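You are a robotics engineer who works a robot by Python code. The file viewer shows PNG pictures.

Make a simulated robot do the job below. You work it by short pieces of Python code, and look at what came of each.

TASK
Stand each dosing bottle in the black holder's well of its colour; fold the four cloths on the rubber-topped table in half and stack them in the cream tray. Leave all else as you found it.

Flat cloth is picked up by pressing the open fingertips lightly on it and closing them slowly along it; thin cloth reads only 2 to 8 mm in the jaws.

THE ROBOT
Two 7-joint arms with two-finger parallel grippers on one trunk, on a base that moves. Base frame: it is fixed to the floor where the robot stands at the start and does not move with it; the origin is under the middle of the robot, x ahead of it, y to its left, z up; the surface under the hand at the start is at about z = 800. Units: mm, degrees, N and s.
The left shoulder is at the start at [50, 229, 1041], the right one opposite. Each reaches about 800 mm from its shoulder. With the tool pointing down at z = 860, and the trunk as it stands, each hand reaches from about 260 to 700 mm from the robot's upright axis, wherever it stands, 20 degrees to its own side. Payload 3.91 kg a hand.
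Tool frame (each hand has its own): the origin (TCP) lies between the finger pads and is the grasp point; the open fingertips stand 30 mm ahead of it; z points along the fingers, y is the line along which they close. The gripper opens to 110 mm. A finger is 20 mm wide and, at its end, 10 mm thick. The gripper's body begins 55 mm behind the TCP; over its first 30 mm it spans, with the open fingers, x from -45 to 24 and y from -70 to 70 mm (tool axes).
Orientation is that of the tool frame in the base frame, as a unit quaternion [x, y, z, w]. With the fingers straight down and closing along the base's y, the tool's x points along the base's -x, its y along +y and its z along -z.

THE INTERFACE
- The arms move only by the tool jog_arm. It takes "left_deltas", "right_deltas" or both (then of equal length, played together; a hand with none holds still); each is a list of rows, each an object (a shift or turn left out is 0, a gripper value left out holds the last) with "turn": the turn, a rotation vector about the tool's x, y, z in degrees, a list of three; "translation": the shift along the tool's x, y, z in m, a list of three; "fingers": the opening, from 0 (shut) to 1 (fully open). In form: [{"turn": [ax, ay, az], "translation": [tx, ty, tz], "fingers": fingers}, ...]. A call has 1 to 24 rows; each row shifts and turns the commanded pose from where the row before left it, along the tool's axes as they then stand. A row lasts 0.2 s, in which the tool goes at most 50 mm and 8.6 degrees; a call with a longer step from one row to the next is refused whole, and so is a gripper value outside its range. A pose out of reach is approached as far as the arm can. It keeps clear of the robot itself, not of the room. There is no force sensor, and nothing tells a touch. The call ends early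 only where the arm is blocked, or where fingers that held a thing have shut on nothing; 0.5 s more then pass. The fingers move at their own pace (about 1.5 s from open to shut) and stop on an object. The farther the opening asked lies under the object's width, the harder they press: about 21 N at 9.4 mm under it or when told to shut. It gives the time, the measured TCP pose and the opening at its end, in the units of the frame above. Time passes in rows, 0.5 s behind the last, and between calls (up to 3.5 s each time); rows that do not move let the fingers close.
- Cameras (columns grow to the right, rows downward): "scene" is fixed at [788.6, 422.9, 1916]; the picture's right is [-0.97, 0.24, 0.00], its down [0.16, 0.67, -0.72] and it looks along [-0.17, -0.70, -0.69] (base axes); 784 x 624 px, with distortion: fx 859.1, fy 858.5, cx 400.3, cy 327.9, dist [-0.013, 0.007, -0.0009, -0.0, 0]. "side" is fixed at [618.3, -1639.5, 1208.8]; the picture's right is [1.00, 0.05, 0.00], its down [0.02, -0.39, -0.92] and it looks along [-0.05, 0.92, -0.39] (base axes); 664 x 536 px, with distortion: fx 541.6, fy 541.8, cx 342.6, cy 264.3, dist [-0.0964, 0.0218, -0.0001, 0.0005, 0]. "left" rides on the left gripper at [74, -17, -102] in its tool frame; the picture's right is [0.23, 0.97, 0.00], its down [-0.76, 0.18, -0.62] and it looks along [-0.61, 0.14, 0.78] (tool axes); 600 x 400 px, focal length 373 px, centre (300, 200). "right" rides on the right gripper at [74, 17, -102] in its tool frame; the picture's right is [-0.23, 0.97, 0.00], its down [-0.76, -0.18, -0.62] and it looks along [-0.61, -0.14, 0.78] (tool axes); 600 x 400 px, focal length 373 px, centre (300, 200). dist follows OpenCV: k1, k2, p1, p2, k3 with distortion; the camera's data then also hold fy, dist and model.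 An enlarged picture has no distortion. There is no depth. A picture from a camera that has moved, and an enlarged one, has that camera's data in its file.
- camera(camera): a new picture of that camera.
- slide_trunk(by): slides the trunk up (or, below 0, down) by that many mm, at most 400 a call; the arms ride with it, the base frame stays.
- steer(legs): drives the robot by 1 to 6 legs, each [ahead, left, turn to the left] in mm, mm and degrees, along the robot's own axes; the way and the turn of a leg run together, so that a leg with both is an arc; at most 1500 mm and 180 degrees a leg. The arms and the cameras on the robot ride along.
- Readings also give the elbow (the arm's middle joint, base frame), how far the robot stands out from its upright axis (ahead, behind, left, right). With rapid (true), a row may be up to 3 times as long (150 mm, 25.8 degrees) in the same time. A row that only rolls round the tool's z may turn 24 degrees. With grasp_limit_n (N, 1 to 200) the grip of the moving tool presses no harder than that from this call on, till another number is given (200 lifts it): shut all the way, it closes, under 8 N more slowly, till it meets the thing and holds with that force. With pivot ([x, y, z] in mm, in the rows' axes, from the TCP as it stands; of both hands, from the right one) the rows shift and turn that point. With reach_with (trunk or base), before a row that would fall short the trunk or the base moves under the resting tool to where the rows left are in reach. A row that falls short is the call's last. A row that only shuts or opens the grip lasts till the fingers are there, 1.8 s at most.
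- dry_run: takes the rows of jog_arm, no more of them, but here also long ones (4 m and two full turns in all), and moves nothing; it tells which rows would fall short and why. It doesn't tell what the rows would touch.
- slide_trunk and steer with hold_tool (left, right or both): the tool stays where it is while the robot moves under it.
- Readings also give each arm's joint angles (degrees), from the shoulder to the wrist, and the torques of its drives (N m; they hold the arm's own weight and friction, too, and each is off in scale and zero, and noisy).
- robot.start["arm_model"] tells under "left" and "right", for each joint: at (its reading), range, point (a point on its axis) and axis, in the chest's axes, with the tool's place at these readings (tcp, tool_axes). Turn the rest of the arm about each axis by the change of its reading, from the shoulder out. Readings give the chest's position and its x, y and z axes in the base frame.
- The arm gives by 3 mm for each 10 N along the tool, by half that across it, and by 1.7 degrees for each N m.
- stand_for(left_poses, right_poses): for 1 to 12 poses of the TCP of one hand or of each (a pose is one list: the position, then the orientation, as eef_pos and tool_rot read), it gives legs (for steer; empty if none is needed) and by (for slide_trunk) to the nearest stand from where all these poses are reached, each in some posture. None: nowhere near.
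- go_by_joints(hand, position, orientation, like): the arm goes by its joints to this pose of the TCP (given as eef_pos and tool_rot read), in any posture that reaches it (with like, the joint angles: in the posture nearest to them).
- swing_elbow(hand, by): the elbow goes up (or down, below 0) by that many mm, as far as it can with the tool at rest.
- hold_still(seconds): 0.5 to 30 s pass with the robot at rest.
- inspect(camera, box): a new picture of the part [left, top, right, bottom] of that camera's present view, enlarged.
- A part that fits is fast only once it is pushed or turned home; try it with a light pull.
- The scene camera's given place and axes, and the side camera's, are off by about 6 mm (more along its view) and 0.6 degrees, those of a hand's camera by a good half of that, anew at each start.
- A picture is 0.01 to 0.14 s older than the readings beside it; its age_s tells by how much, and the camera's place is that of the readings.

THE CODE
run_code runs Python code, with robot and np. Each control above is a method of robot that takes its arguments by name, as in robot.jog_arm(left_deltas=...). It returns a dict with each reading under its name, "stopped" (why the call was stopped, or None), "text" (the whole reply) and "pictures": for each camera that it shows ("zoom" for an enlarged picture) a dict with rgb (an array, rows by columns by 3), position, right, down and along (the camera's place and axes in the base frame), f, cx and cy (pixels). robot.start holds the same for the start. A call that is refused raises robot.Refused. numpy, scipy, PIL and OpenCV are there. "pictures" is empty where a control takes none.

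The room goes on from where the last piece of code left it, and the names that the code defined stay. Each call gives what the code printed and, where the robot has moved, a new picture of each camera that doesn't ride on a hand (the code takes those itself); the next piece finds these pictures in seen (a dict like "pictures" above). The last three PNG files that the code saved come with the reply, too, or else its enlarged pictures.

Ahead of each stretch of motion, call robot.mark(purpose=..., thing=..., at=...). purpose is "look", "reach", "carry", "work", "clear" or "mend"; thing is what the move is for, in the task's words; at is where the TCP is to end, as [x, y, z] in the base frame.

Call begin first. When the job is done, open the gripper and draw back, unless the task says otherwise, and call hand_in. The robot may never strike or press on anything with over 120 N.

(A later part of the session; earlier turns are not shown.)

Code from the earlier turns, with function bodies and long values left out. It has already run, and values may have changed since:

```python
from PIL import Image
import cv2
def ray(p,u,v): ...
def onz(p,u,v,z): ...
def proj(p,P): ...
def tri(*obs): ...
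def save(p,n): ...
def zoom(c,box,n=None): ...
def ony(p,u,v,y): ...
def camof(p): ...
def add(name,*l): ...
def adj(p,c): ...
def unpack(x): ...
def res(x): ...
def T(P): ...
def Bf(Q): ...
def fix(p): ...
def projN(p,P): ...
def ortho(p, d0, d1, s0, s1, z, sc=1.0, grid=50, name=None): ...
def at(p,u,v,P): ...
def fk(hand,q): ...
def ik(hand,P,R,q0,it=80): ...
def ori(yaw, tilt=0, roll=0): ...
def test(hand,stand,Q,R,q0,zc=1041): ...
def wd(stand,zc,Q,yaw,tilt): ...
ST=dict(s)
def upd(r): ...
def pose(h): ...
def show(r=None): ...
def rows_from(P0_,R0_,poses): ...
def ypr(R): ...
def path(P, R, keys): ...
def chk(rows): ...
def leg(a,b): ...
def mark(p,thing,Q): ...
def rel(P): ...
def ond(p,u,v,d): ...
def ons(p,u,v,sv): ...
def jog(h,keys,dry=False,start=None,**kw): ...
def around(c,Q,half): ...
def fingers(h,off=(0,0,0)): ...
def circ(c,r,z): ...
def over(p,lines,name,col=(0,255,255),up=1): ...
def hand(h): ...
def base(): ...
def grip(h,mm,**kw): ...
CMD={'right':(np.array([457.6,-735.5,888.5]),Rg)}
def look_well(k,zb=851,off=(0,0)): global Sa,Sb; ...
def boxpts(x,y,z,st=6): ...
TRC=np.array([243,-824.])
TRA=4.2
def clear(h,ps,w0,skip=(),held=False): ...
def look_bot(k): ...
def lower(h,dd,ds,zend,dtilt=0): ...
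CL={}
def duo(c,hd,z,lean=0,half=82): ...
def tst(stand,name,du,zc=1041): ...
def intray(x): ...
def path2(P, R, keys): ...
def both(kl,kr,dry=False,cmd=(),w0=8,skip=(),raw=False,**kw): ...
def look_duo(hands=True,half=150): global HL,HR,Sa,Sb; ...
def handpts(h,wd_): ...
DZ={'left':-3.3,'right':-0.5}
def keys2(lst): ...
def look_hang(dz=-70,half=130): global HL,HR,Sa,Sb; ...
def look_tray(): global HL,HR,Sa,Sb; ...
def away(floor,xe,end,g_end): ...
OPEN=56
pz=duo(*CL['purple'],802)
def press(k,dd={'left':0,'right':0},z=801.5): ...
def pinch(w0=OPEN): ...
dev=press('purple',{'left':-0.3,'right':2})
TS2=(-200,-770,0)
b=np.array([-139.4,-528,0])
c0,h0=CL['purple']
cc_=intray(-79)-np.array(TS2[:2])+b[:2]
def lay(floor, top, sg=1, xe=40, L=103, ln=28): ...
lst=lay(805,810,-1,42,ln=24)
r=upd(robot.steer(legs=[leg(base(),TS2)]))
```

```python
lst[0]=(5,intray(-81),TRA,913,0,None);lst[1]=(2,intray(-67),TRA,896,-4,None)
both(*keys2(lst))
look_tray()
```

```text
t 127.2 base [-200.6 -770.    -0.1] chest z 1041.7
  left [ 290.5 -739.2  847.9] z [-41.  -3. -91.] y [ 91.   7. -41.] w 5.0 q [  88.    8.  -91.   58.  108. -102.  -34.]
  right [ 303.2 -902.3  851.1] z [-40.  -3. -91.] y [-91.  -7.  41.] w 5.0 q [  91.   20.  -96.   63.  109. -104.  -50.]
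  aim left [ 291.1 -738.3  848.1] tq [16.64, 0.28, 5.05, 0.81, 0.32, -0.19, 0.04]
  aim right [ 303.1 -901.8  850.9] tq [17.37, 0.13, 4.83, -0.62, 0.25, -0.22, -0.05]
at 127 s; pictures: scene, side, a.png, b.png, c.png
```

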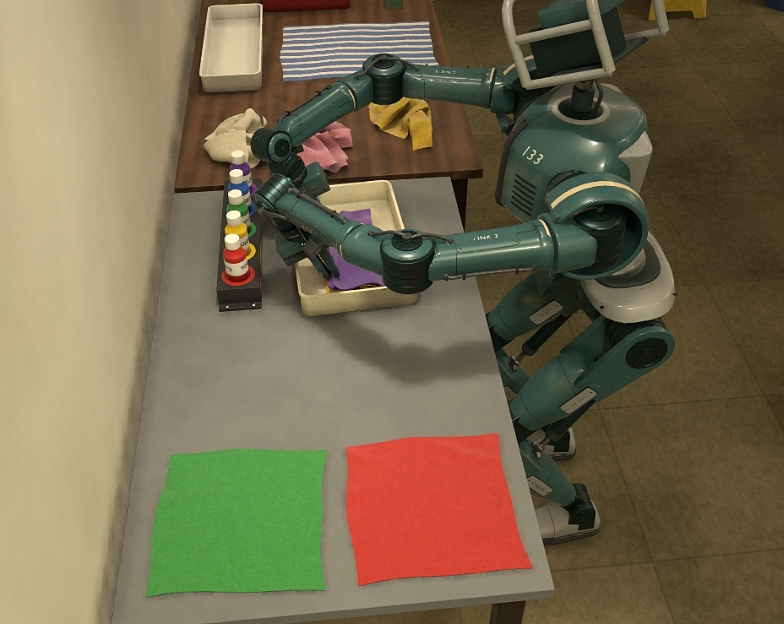

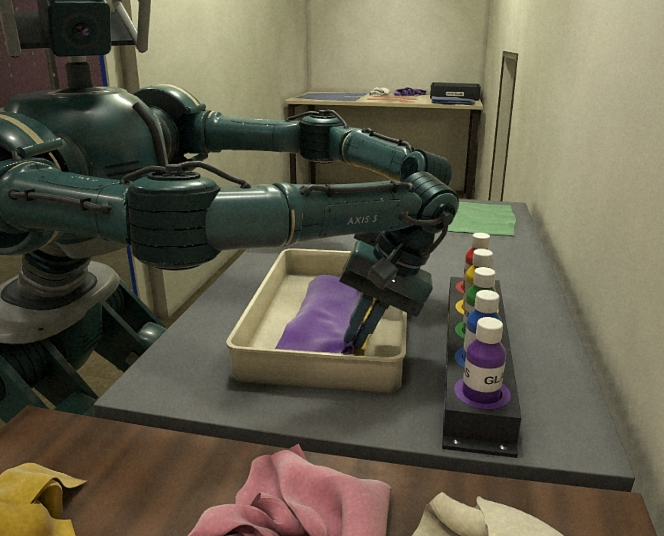

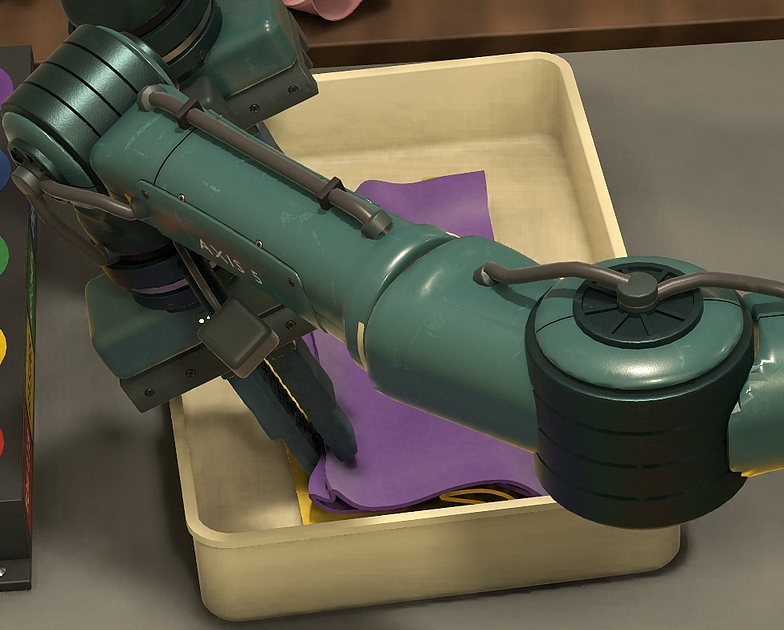

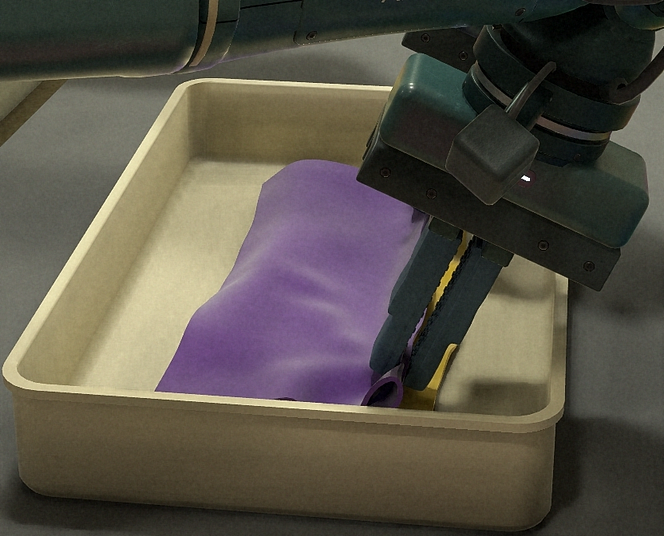

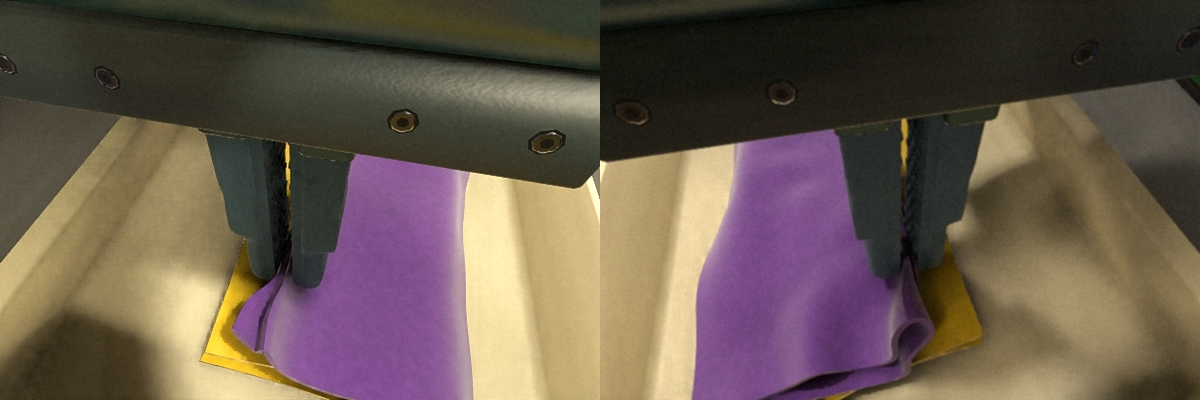

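```python
def away(top,sg,xe,ln,end,g_end):
    u=np.array([np.sin(np.radians(ln)),np.cos(np.radians(ln))])
    return [(2,intray(-sg*(xe+1)),TRA,top+16,sg*ln,22),(3,intray(-sg*(xe+40*u[0])),TRA,top+14+40*u[1],sg*(ln-2),22),(4,intray(-sg*(xe+5)),TRA,915,sg*ln/2,g_end),(6,*end,0,g_end)]
RS=(-255,-370,0);b=base()
end=(CL['red'][0]-np.array(RS[:2])+b[:2]-[0,30],CL['red'][1],925)
lst=away(810,-1,42,24,end,OPEN)
both(*keys2(lst),dry=True,cmd=['left','right'])
mark('clear','purple cloth',keys2(lst)[1][-1][1])
both(*keys2(lst),cmd=['left','right'])
look_tray()
```

```text
left (15, np.float64(46.6), np.float64(3.0)) {'red': 46, 'tray': 13, 'holder': 57}
right (15, np.float64(47.6), np.float64(3.0)) {'green': 38, 'blue': 42, 'tray': 14, 'holder': 49}
hands apart 74
every row is in reach
t 130.9 base [-200.4 -770.1   -0.1] chest z 1040.9
  left [ 208.4 -561.3  951.4] z [  -0.   -0. -100.] y [100.   1.  -0.] w 56.0 q [ 102.   52.  -86.  112.  103. -100.  -27.]
  right [ 210.7 -724.9  954.5] z [   0.   -0. -100.] y [-100.   -1.   -0.] w 56.0 q [107.   7. -91.  89. 106. -92.  -9.]
  aim left [ 209.  -561.1  951.7] tq [11.73, -0.96, 5.62, -0.09, 0.15, -0.12, 0.1]
  aim right [ 210.6 -725.1  954.5] tq [13.5, 1.3, 5.9, -1.41, 0.15, 0.17, -0.09]
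at 131 s; pictures: scene, side, a.png, b.png, c.png
```

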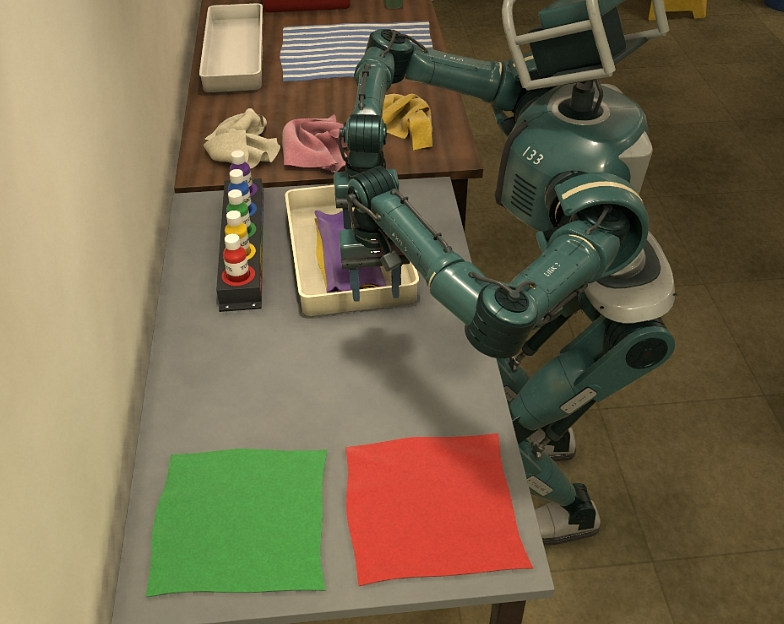

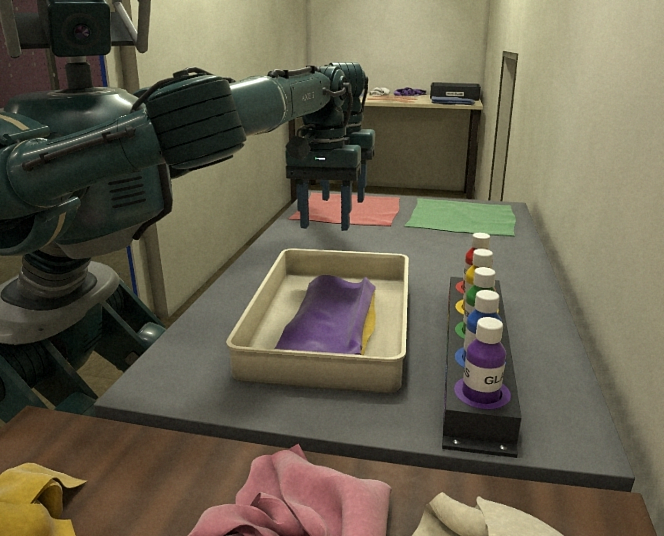

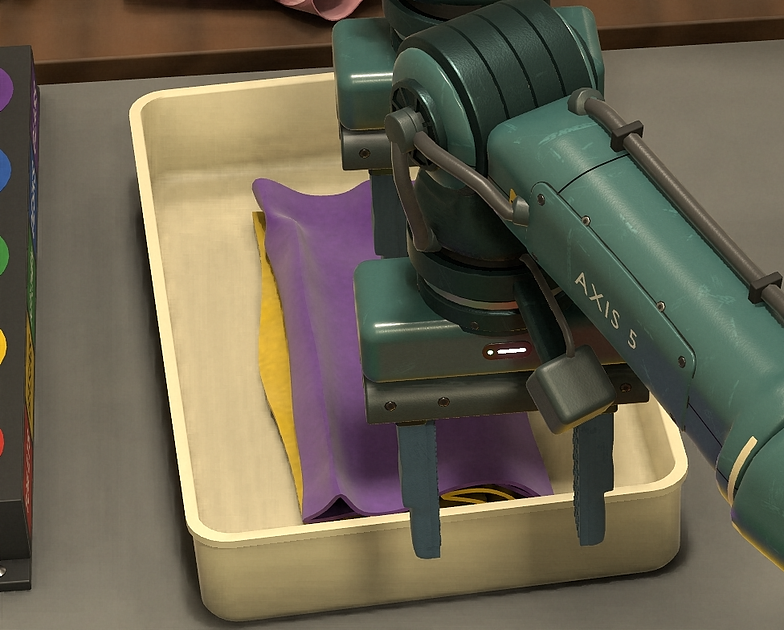

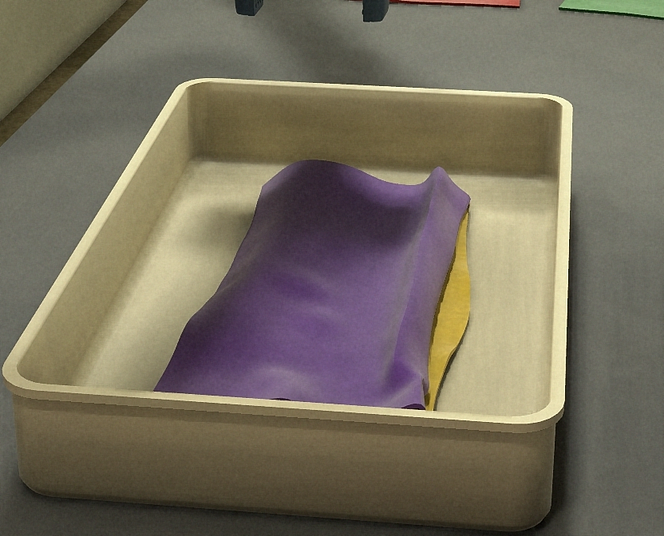

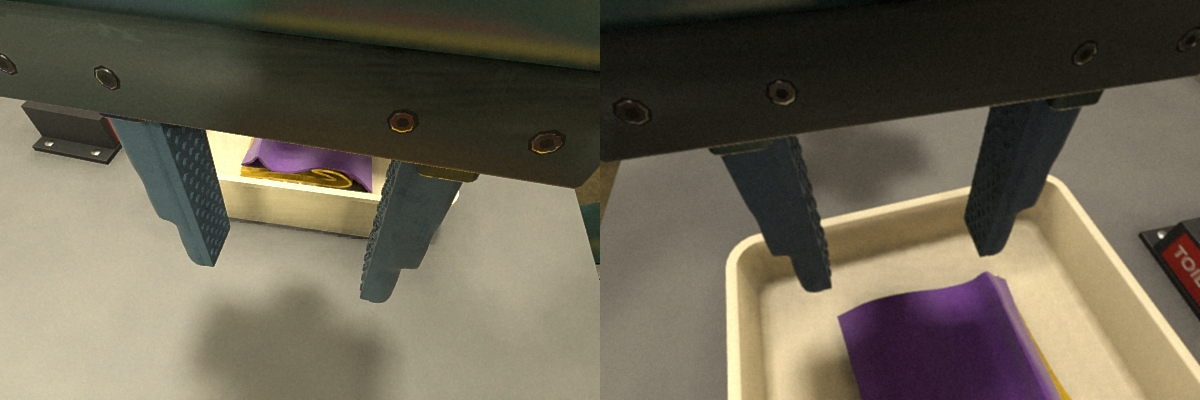

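```python
z1=zoom('left',[215,185,375,290]);Image.fromarray(z1['rgb'][::-1,::-1]).resize((1200,800),Image.BICUBIC).save('a.png')
z2=around('scene',[215,-710,820],55);save(z2,'b.png')
z3=around('side',[240,-935,820],85);save(z3,'c.png')
```

```text
at 131 s; pictures: a.png, b.png, c.png
```

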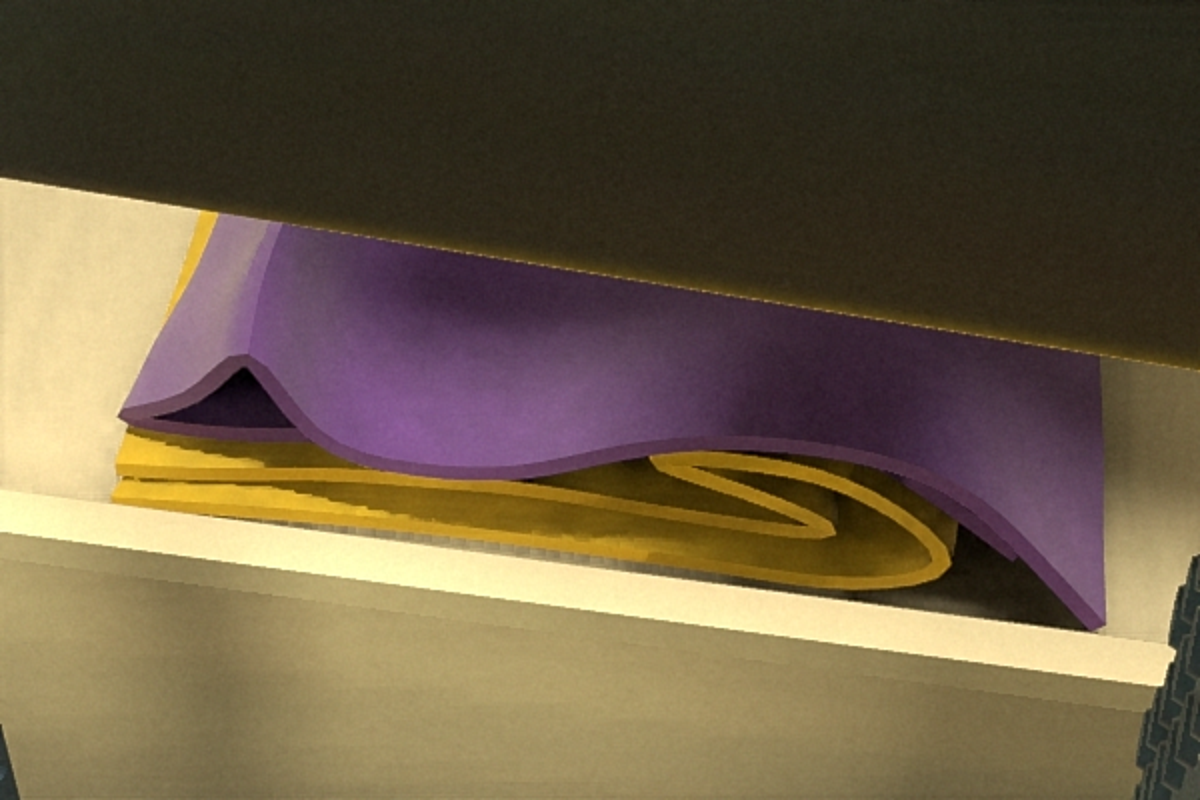

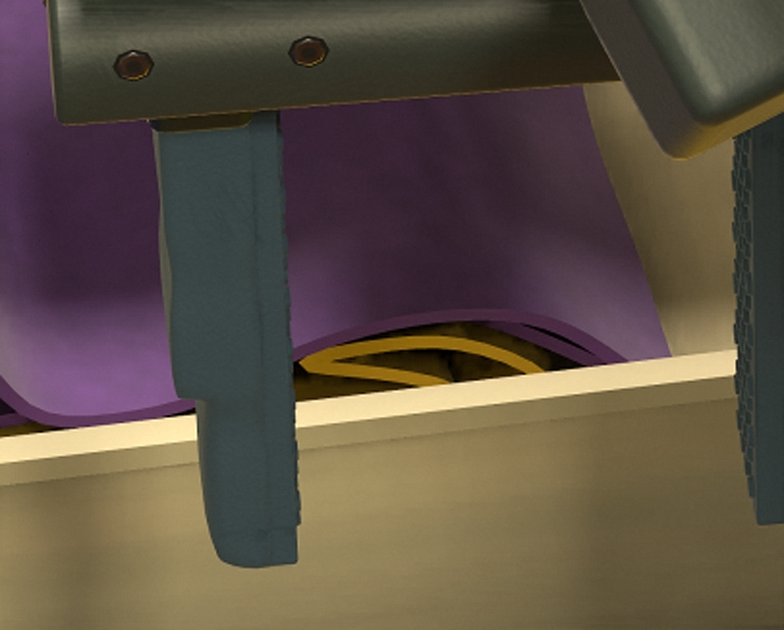

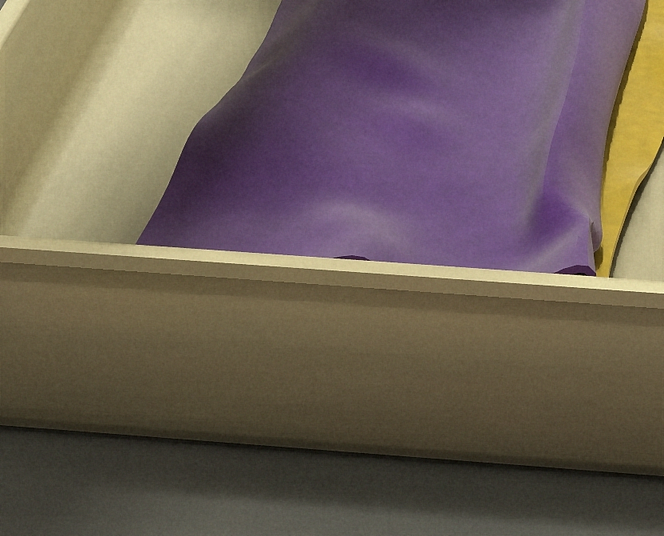

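```python
def enh(p,name,g=2.2,up=1):
    a=p['rgb'].astype(float);a=cv2.GaussianBlur(a,(0,0),1.0);a=np.clip((a-25)*g,0,255).astype('u1')
    I=Image.fromarray(a);I.resize((int(I.size[0]*up),int(I.size[1]*up)),Image.BICUBIC).save(name)
z3=around('side',[235,-850,815],100);enh(z3,'a.png',2.4,1.5)
z4=around('scene',[215,-900,820],70);enh(z4,'b.png',1.6)
z5=zoom('right',[170,0,400,150]);z5['rgb']=z5['rgb'][::-1,::-1];enh(z5,'c.png',2.5,1.5)
```

```text
at 131 s; pictures: a.png, b.png, c.png
```

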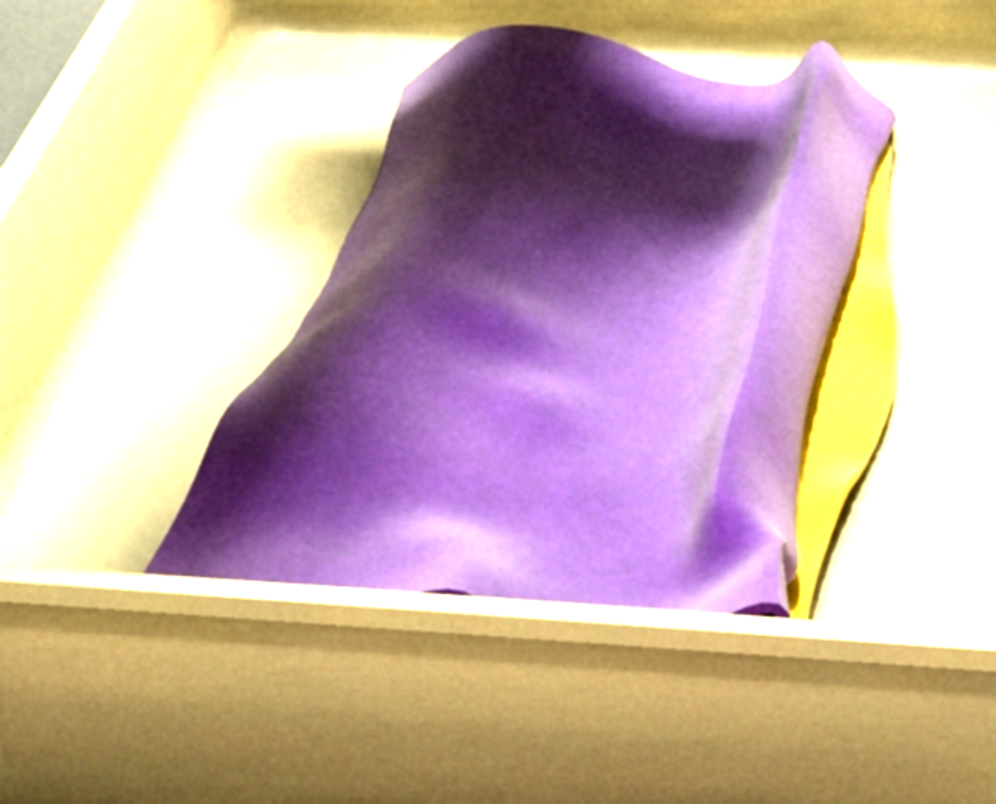

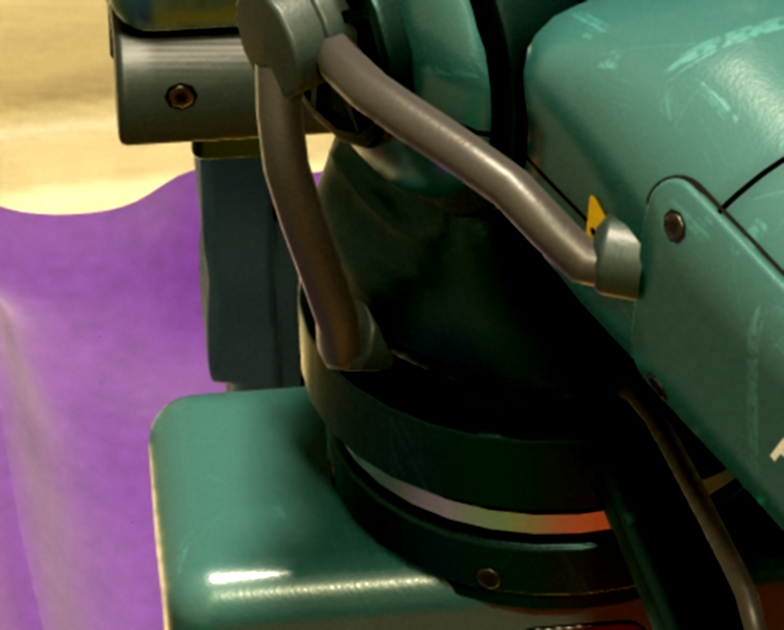

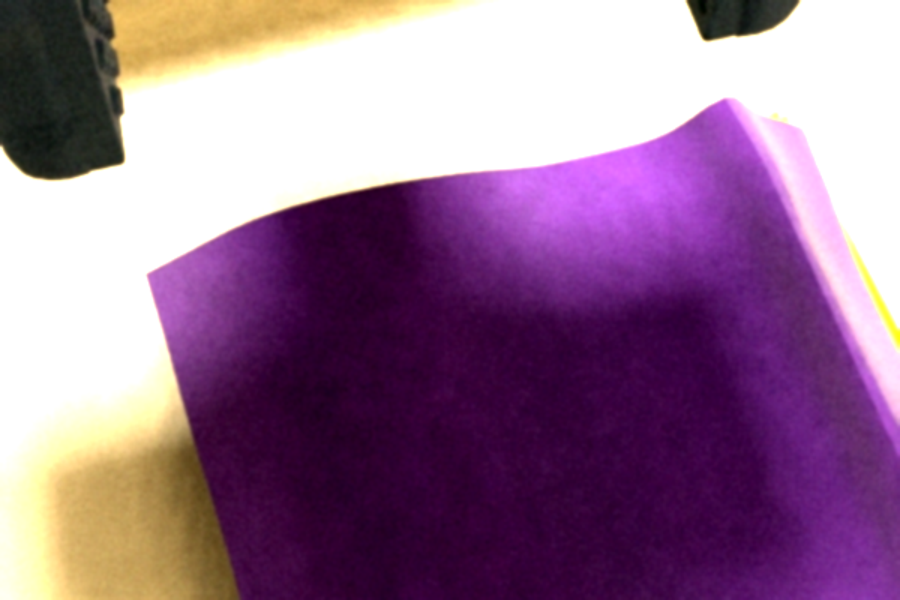

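```python
pz=duo(*CL['red'],802)
mark('reach','red cloth',pz['right'][0])
r=upd(robot.steer(legs=[leg(base(),RS)]));show(r)
c0,h0=CL['red']
lst=[(4,c0,h0,838,0,OPEN),(2,c0,h0,816,0,OPEN)]
both(*keys2(lst),dry=True)
both(*keys2(lst))
look_duo()
St=around('scene',[*TRC,820],150);save(St,'c.png')
```

```text
t 135.1 base [-255.2 -368.9    0. ] chest z 1041.0
  left [ 153.9 -159.8  951.2] z [  -0.   -0. -100.] y [100.   2.  -0.] w 56.0 q [ 102.   52.  -86.  112.  103. -100.  -27.]
  right [ 155.6 -323.2  954.2] z [   1.    0. -100.] y [-100.   -1.   -1.] w 56.0 q [107.   7. -91.  89. 106. -92.  -9.]
left (6, np.float64(30.5), np.float64(0.1)) {}
right (6, np.float64(30.5), np.float64(0.1)) {}
hands apart 73
every row is in reach
t 136.7 base [-255.3 -368.7    0. ] chest z 1041.5
  left [ 154.3 -130.6  841.8] z [  -1.   -0. -100.] y [100.   2.  -1.] w 56.0 q [ 91.  58. -93. 115.  90. -88. -32.]
  right [ 156.3 -294.7  845.7] z [   0.   -0. -100.] y [-100.   -1.   -0.] w 56.0 q [ 97.   2. -99.  87.  98. -81.  -7.]
  aim left [ 154.6 -131.1  842.7] tq [11.71, -1.07, 6.26, 0.54, 0.08, -0.05, 0.01]
  aim right [ 156.2 -295.1  845.5] tq [14.24, 0.67, 6.06, -0.82, 0.09, 0.06, -0.05]
at 137 s; pictures: scene, side, a.png, b.png, c.png
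```

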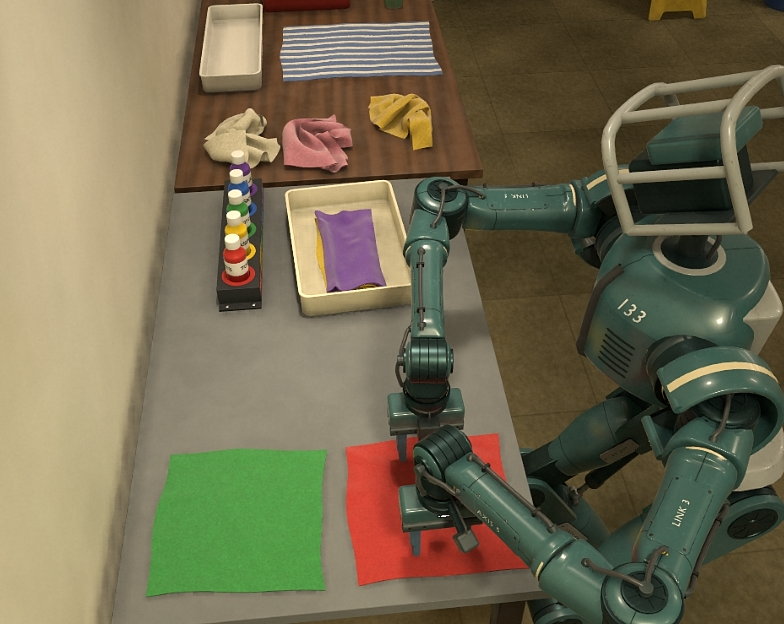

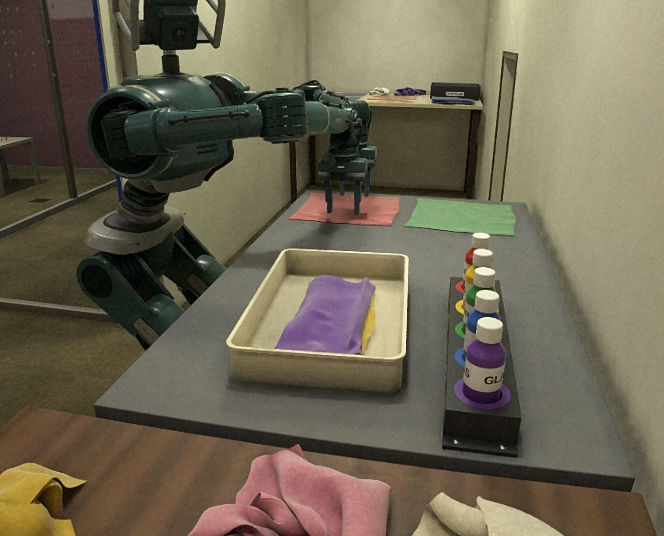

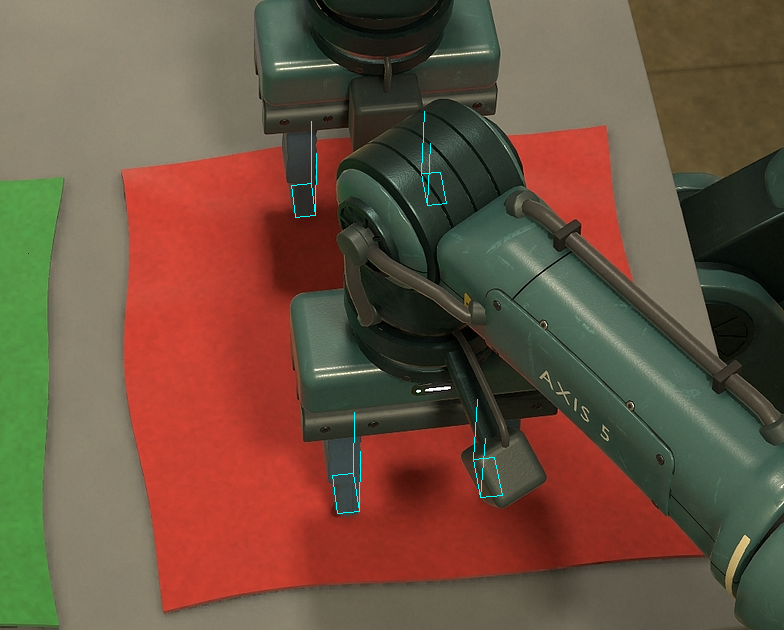

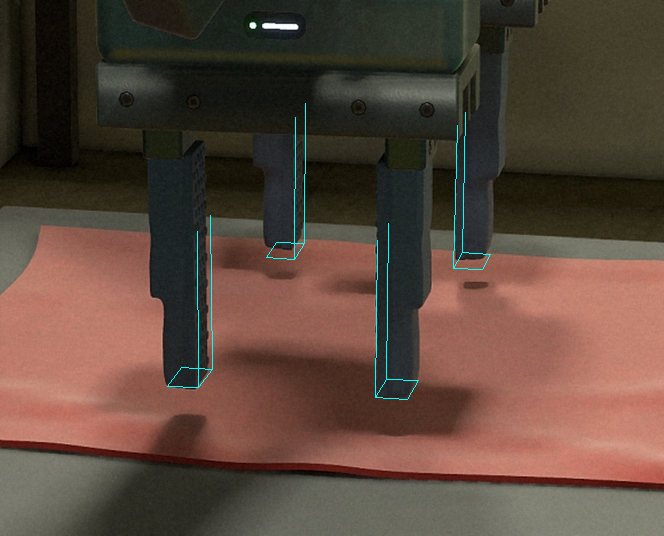

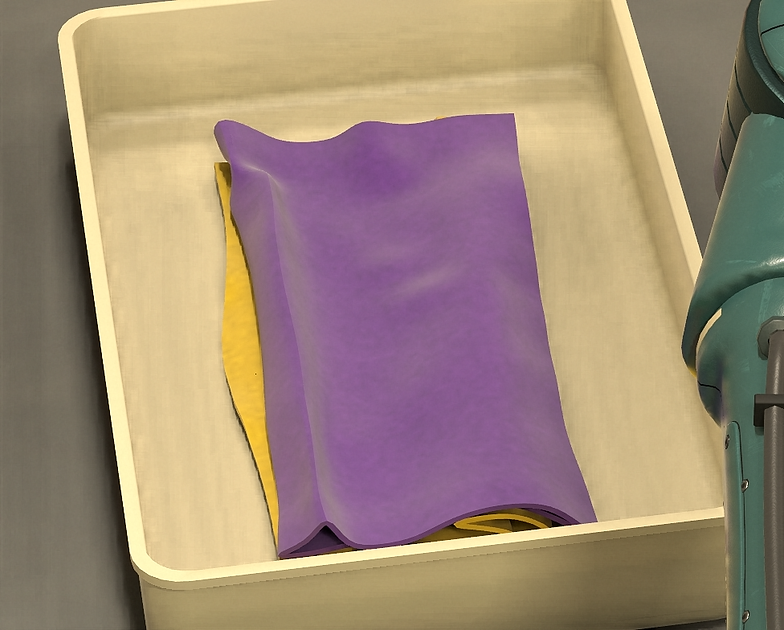

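```python
dev=press('red',{'left':0.3,'right':0.5})
assert min(dev)>1.5 and max(dev)<7
mark('work','red cloth',pz['right'][0])
pinch()
look_duo()
```

```text
t 137.8 base [-255.7 -368.9    0. ] chest z 1041.8
  left [ 155.  -131.3  831.8] z [   1.    0. -100.] y [100.   0.   1.] w 56.0 q [ 90.  58. -93. 115.  88. -87. -32.]
  right [ 156.2 -295.1  834.3] z [  -1.    0. -100.] y [-100.   -1.    1.] w 56.0 q [  96.    2. -100.   86.   97.  -81.   -7.]
  aim left [ 154.9 -131.1  828.2] tq [9.75, -1.36, 4.56, 0.17, 0.19, 0.12, 0.03]
  aim right [ 156.7 -295.1  831. ] tq [10.26, -0.27, 3.55, -0.98, 0.02, 0.44, -0.13]
give [3.6 3.3]
t 144.0 base [-255.8 -368.9    0. ] chest z 1041.5
  left [ 154.4 -131.7  831.6] z [   1.    0. -100.] y [100.   0.   1.] w 5.0 q [ 89.  58. -93. 116.  88. -87. -32.]
  right [ 156.2 -295.1  834.4] z [  -1.    1. -100.] y [-100.   -1.    1.] w 5.0 q [  96.    2. -100.   86.   97.  -81.   -8.]
at 144 s; pictures: scene, side, a.png, b.png, c.png
```

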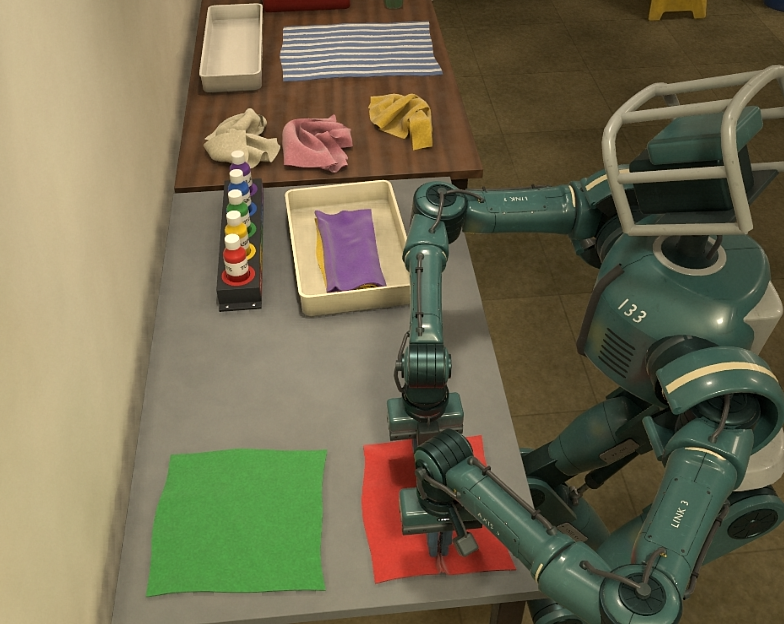

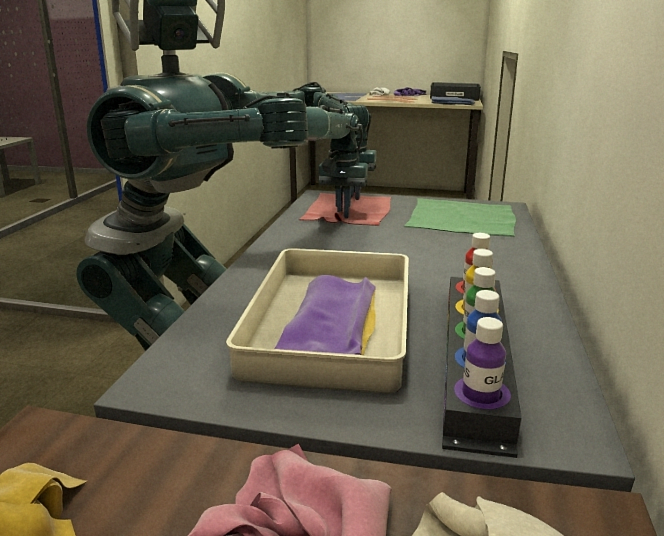

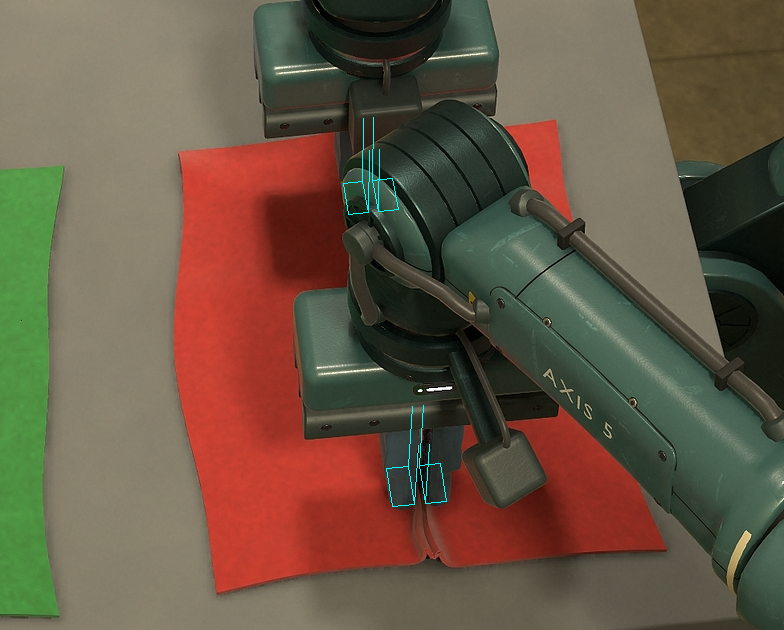

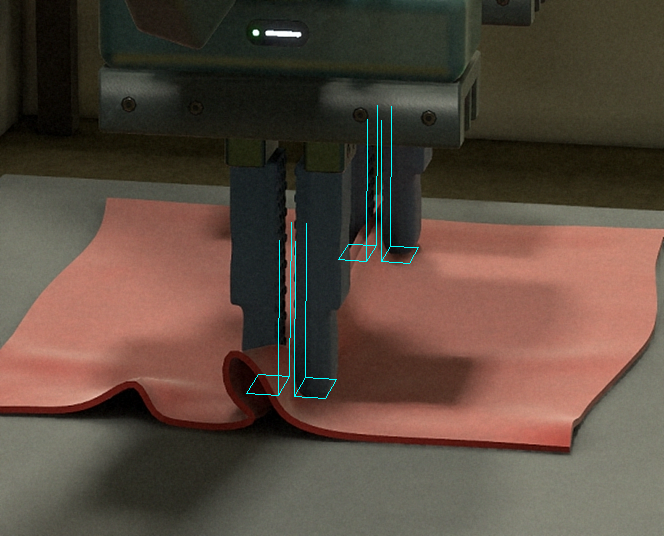

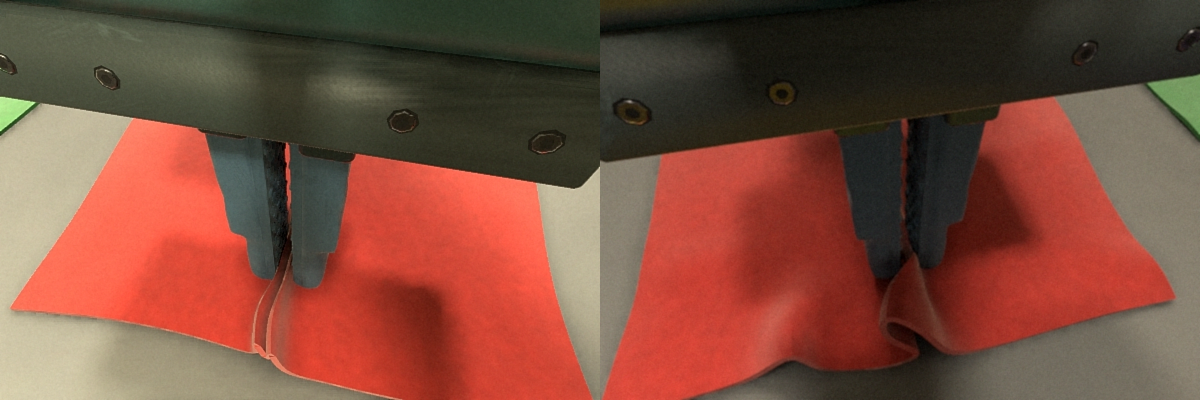

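```python
TS=(-230,-750,0)
b=np.array([-255.3,-368.8,0]);c0,h0=CL['red']
cc_=intray(58)-np.array(TS[:2])+b[:2]
lst=[(5,c0,h0,890,0,None),(4,c0+[14,-24],h0+.5,968,0,None),(9,cc_,TRA,985,0,None)]
both(*keys2(lst),dry=True,cmd=['left','right'])
mark('work','red cloth',keys2(lst)[1][-1][1])
both(*keys2(lst),cmd=['left','right'])
assert min(ST['left_width'],ST['right_width'])>2
mark('carry','red cloth',duo(intray(-42),TRA,838,28)['right'][0])
r=upd(robot.steer(legs=[leg(base(),TS)]));show(r)
look_hang(-95,140)
```

```text
left (18, np.float64(35.1), np.float64(0.5)) {}
right (18, np.float64(35.6), np.float64(0.5)) {}
hands apart 74
every row is in reach
t 148.1 base [-255.4 -368.7    0. ] chest z 1041.8
  left [ 267.5 -357.8 1012.8] z [   0.    0. -100.] y [100.   6.   0.] w 5.0 q [ 107.    6.  -86.   61.  102. -103.  -29.]
  right [ 282.8 -520.7 1013.3] z [  -1.   -0. -100.] y [-100.   -7.    1.] w 5.0 q [ 108.   26.  -90.   71.  103. -103.  -48.]
  aim left [ 269.5 -356.8 1011.7] tq [16.06, 2.22, 5.12, -1.25, -0.12, -0.07, 0.07]
  aim right [ 281.5 -520.3 1014.5] tq [15.58, -0.62, 5.23, -1.87, -0.07, -0.04, -0.14]
t 152.0 base [-229.8 -750.    -0.1] chest z 1041.4
  left [ 293.  -739.9 1012.9] z [   0.    0. -100.] y [100.   6.   0.] w 5.0 q [ 107.    6.  -86.   62.  102. -103.  -29.]
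  right [ 307.8 -902.8 1013.2] z [  -1.   -0. -100.] y [-100.   -7.    1.] w 5.0 q [ 108.   26.  -90.   71.  103. -103.  -48.]
at 152 s; pictures: scene, side, a.png, b.png, c.png
```

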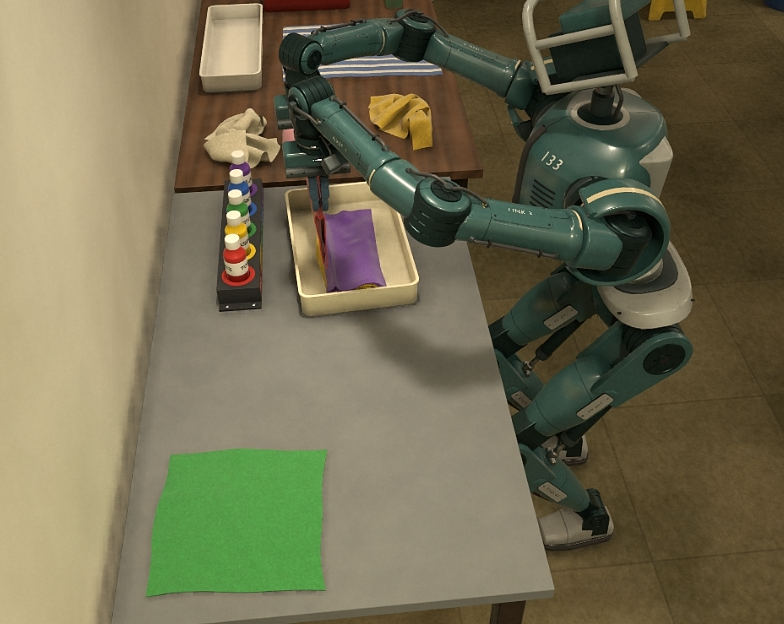

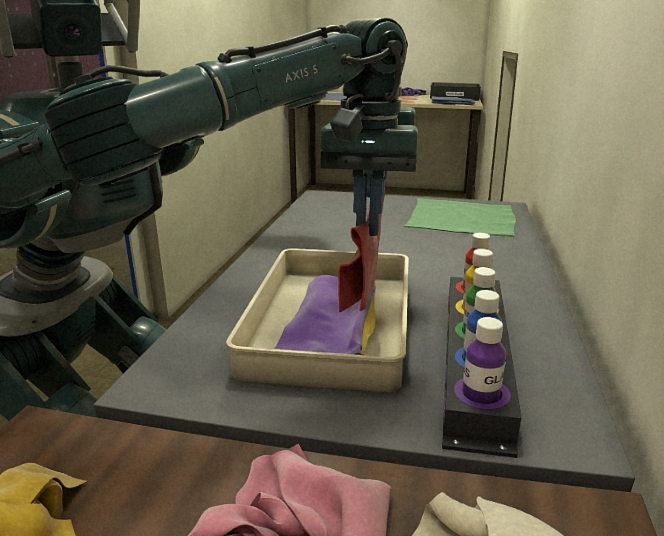

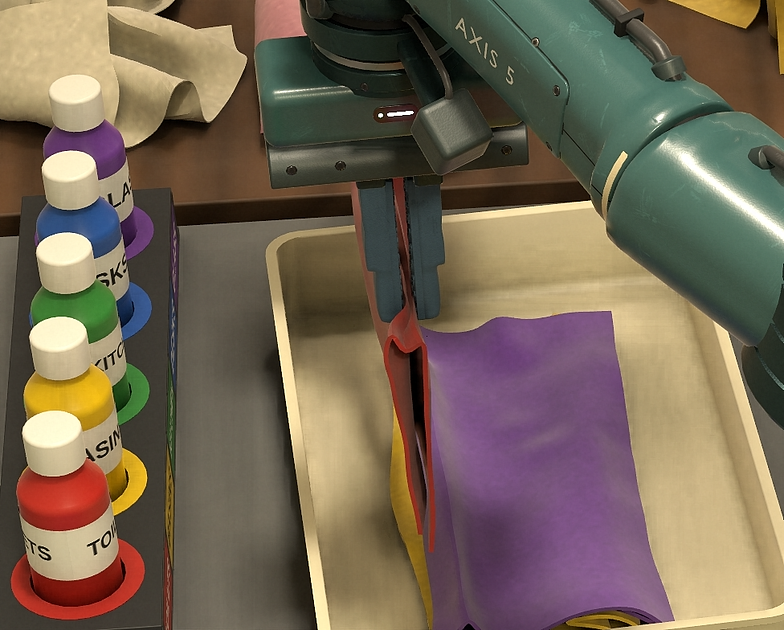

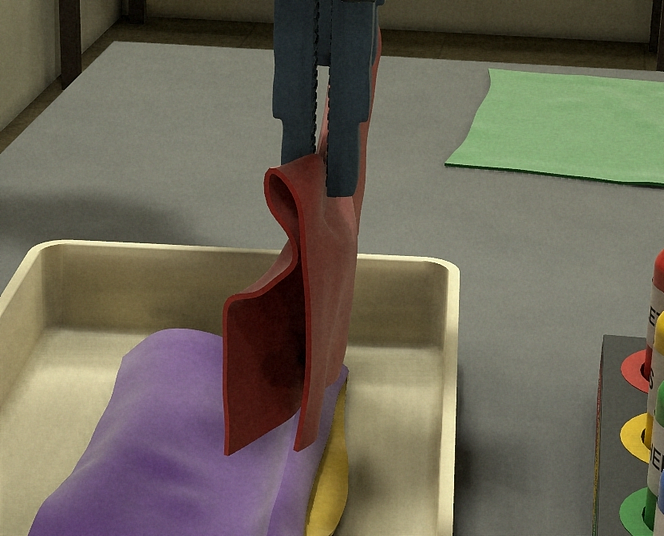

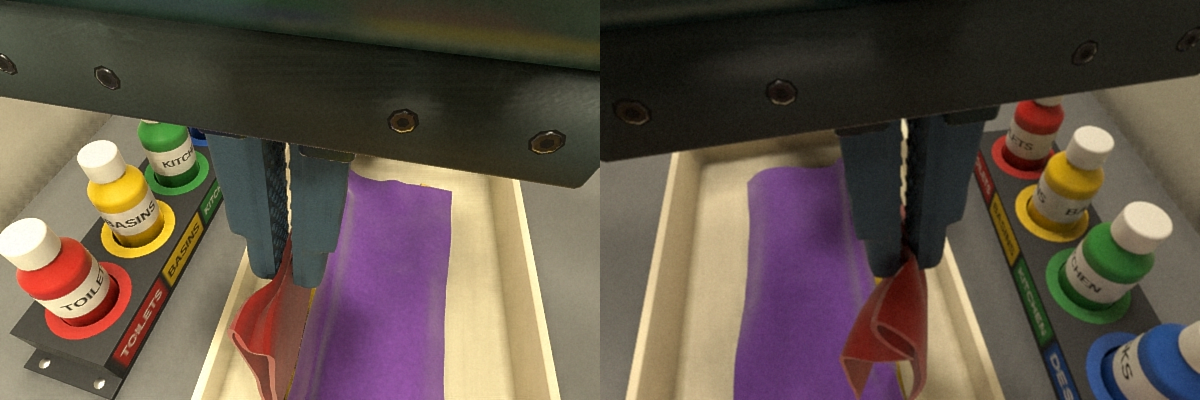

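```python
lst=[(7,intray(-62),TRA,930,0,None),(2,intray(-55),TRA,911,-1,None),(2,intray(-36),TRA,895,-6,None),(3,intray(-3),TRA,866,-14,None),(3,intray(28),TRA,846,-21,None),(2,intray(41),TRA,838,-24,None)]
both(*keys2(lst),dry=True)
mark('carry','red cloth',keys2(lst)[1][-1][1])
both(*keys2(lst))
look_tray()
```

```text
left (19, np.float64(27.0), np.float64(2.9)) {'red': 55, 'tray': 32}
right (19, np.float64(27.4), np.float64(2.9)) {'green': 46, 'blue': 48, 'tray': 33}
hands apart 72
every row is in reach
t 156.4 base [-229.8 -750.5   -0.1] chest z 1041.1
  left [ 290.  -738.8  862.2] z [-40.  -3. -92.] y [ 91.   7. -40.] w 5.0 q [  89.   -1.  -89.   41.  106. -106.  -41.]
  right [ 301.6 -902.   865. ] z [-40.  -3. -92.] y [-91.  -6.  40.] w 5.0 q [  92.   17.  -96.   53.  107. -108.  -57.]
  aim left [ 290.1 -738.3  862.1] tq [17.71, 0.16, 4.06, -0.15, 0.2, -0.4, 0.01]
  aim right [ 302.1 -901.9  864.9] tq [17.72, 0.78, 4.28, -1.19, 0.12, -0.39, -0.08]
at 157 s; pictures: scene, side, a.png, b.png, c.png
```

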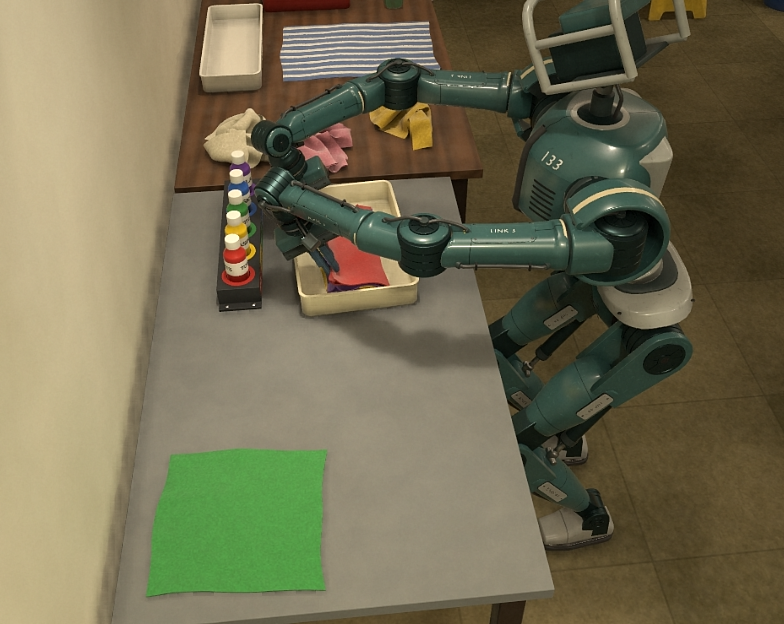

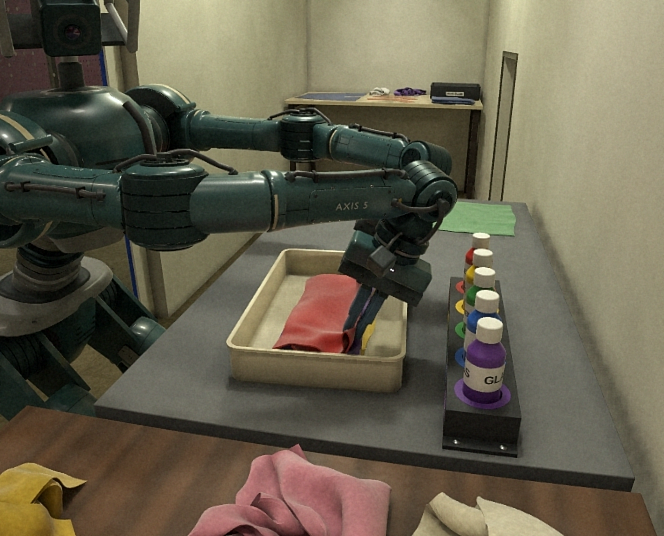

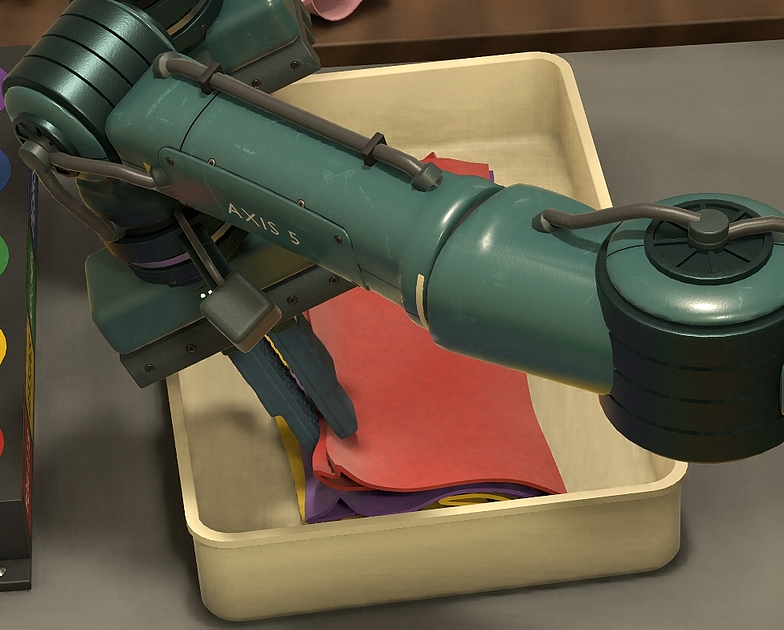

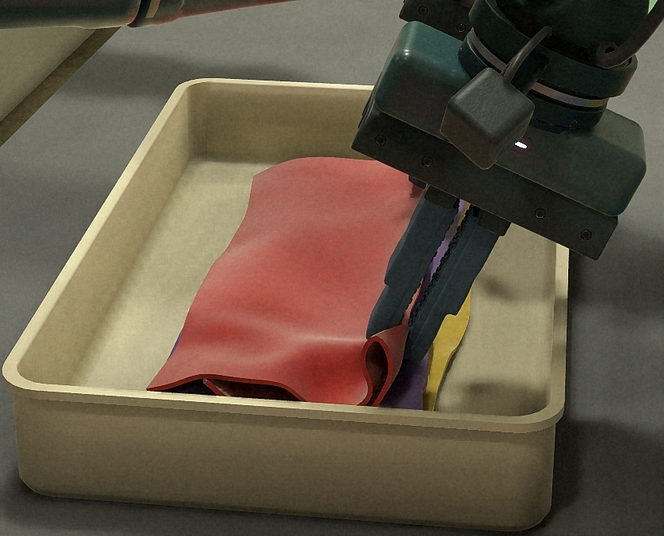

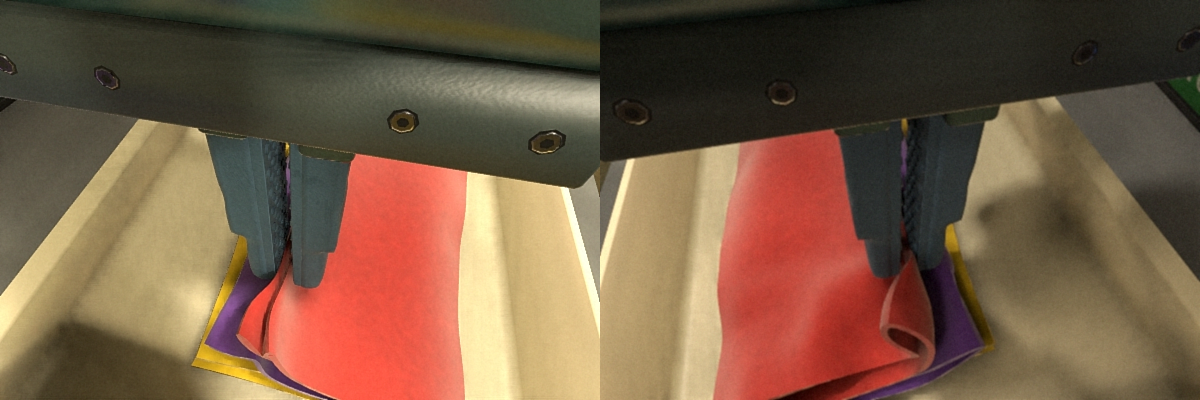

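```python
z3=around('side',[235,-940,825],85);enh(z3,'a.png',1.8,1.5)
z5=zoom('right',[280,0,580,160]);z5['rgb']=z5['rgb'][::-1,::-1];enh(z5,'b.png',2.2,1.5)
z4=around('scene',[235,-710,825],75);enh(z4,'c.png',1.3)
```

```text
at 161 s; pictures: a.png, b.png, c.png
```

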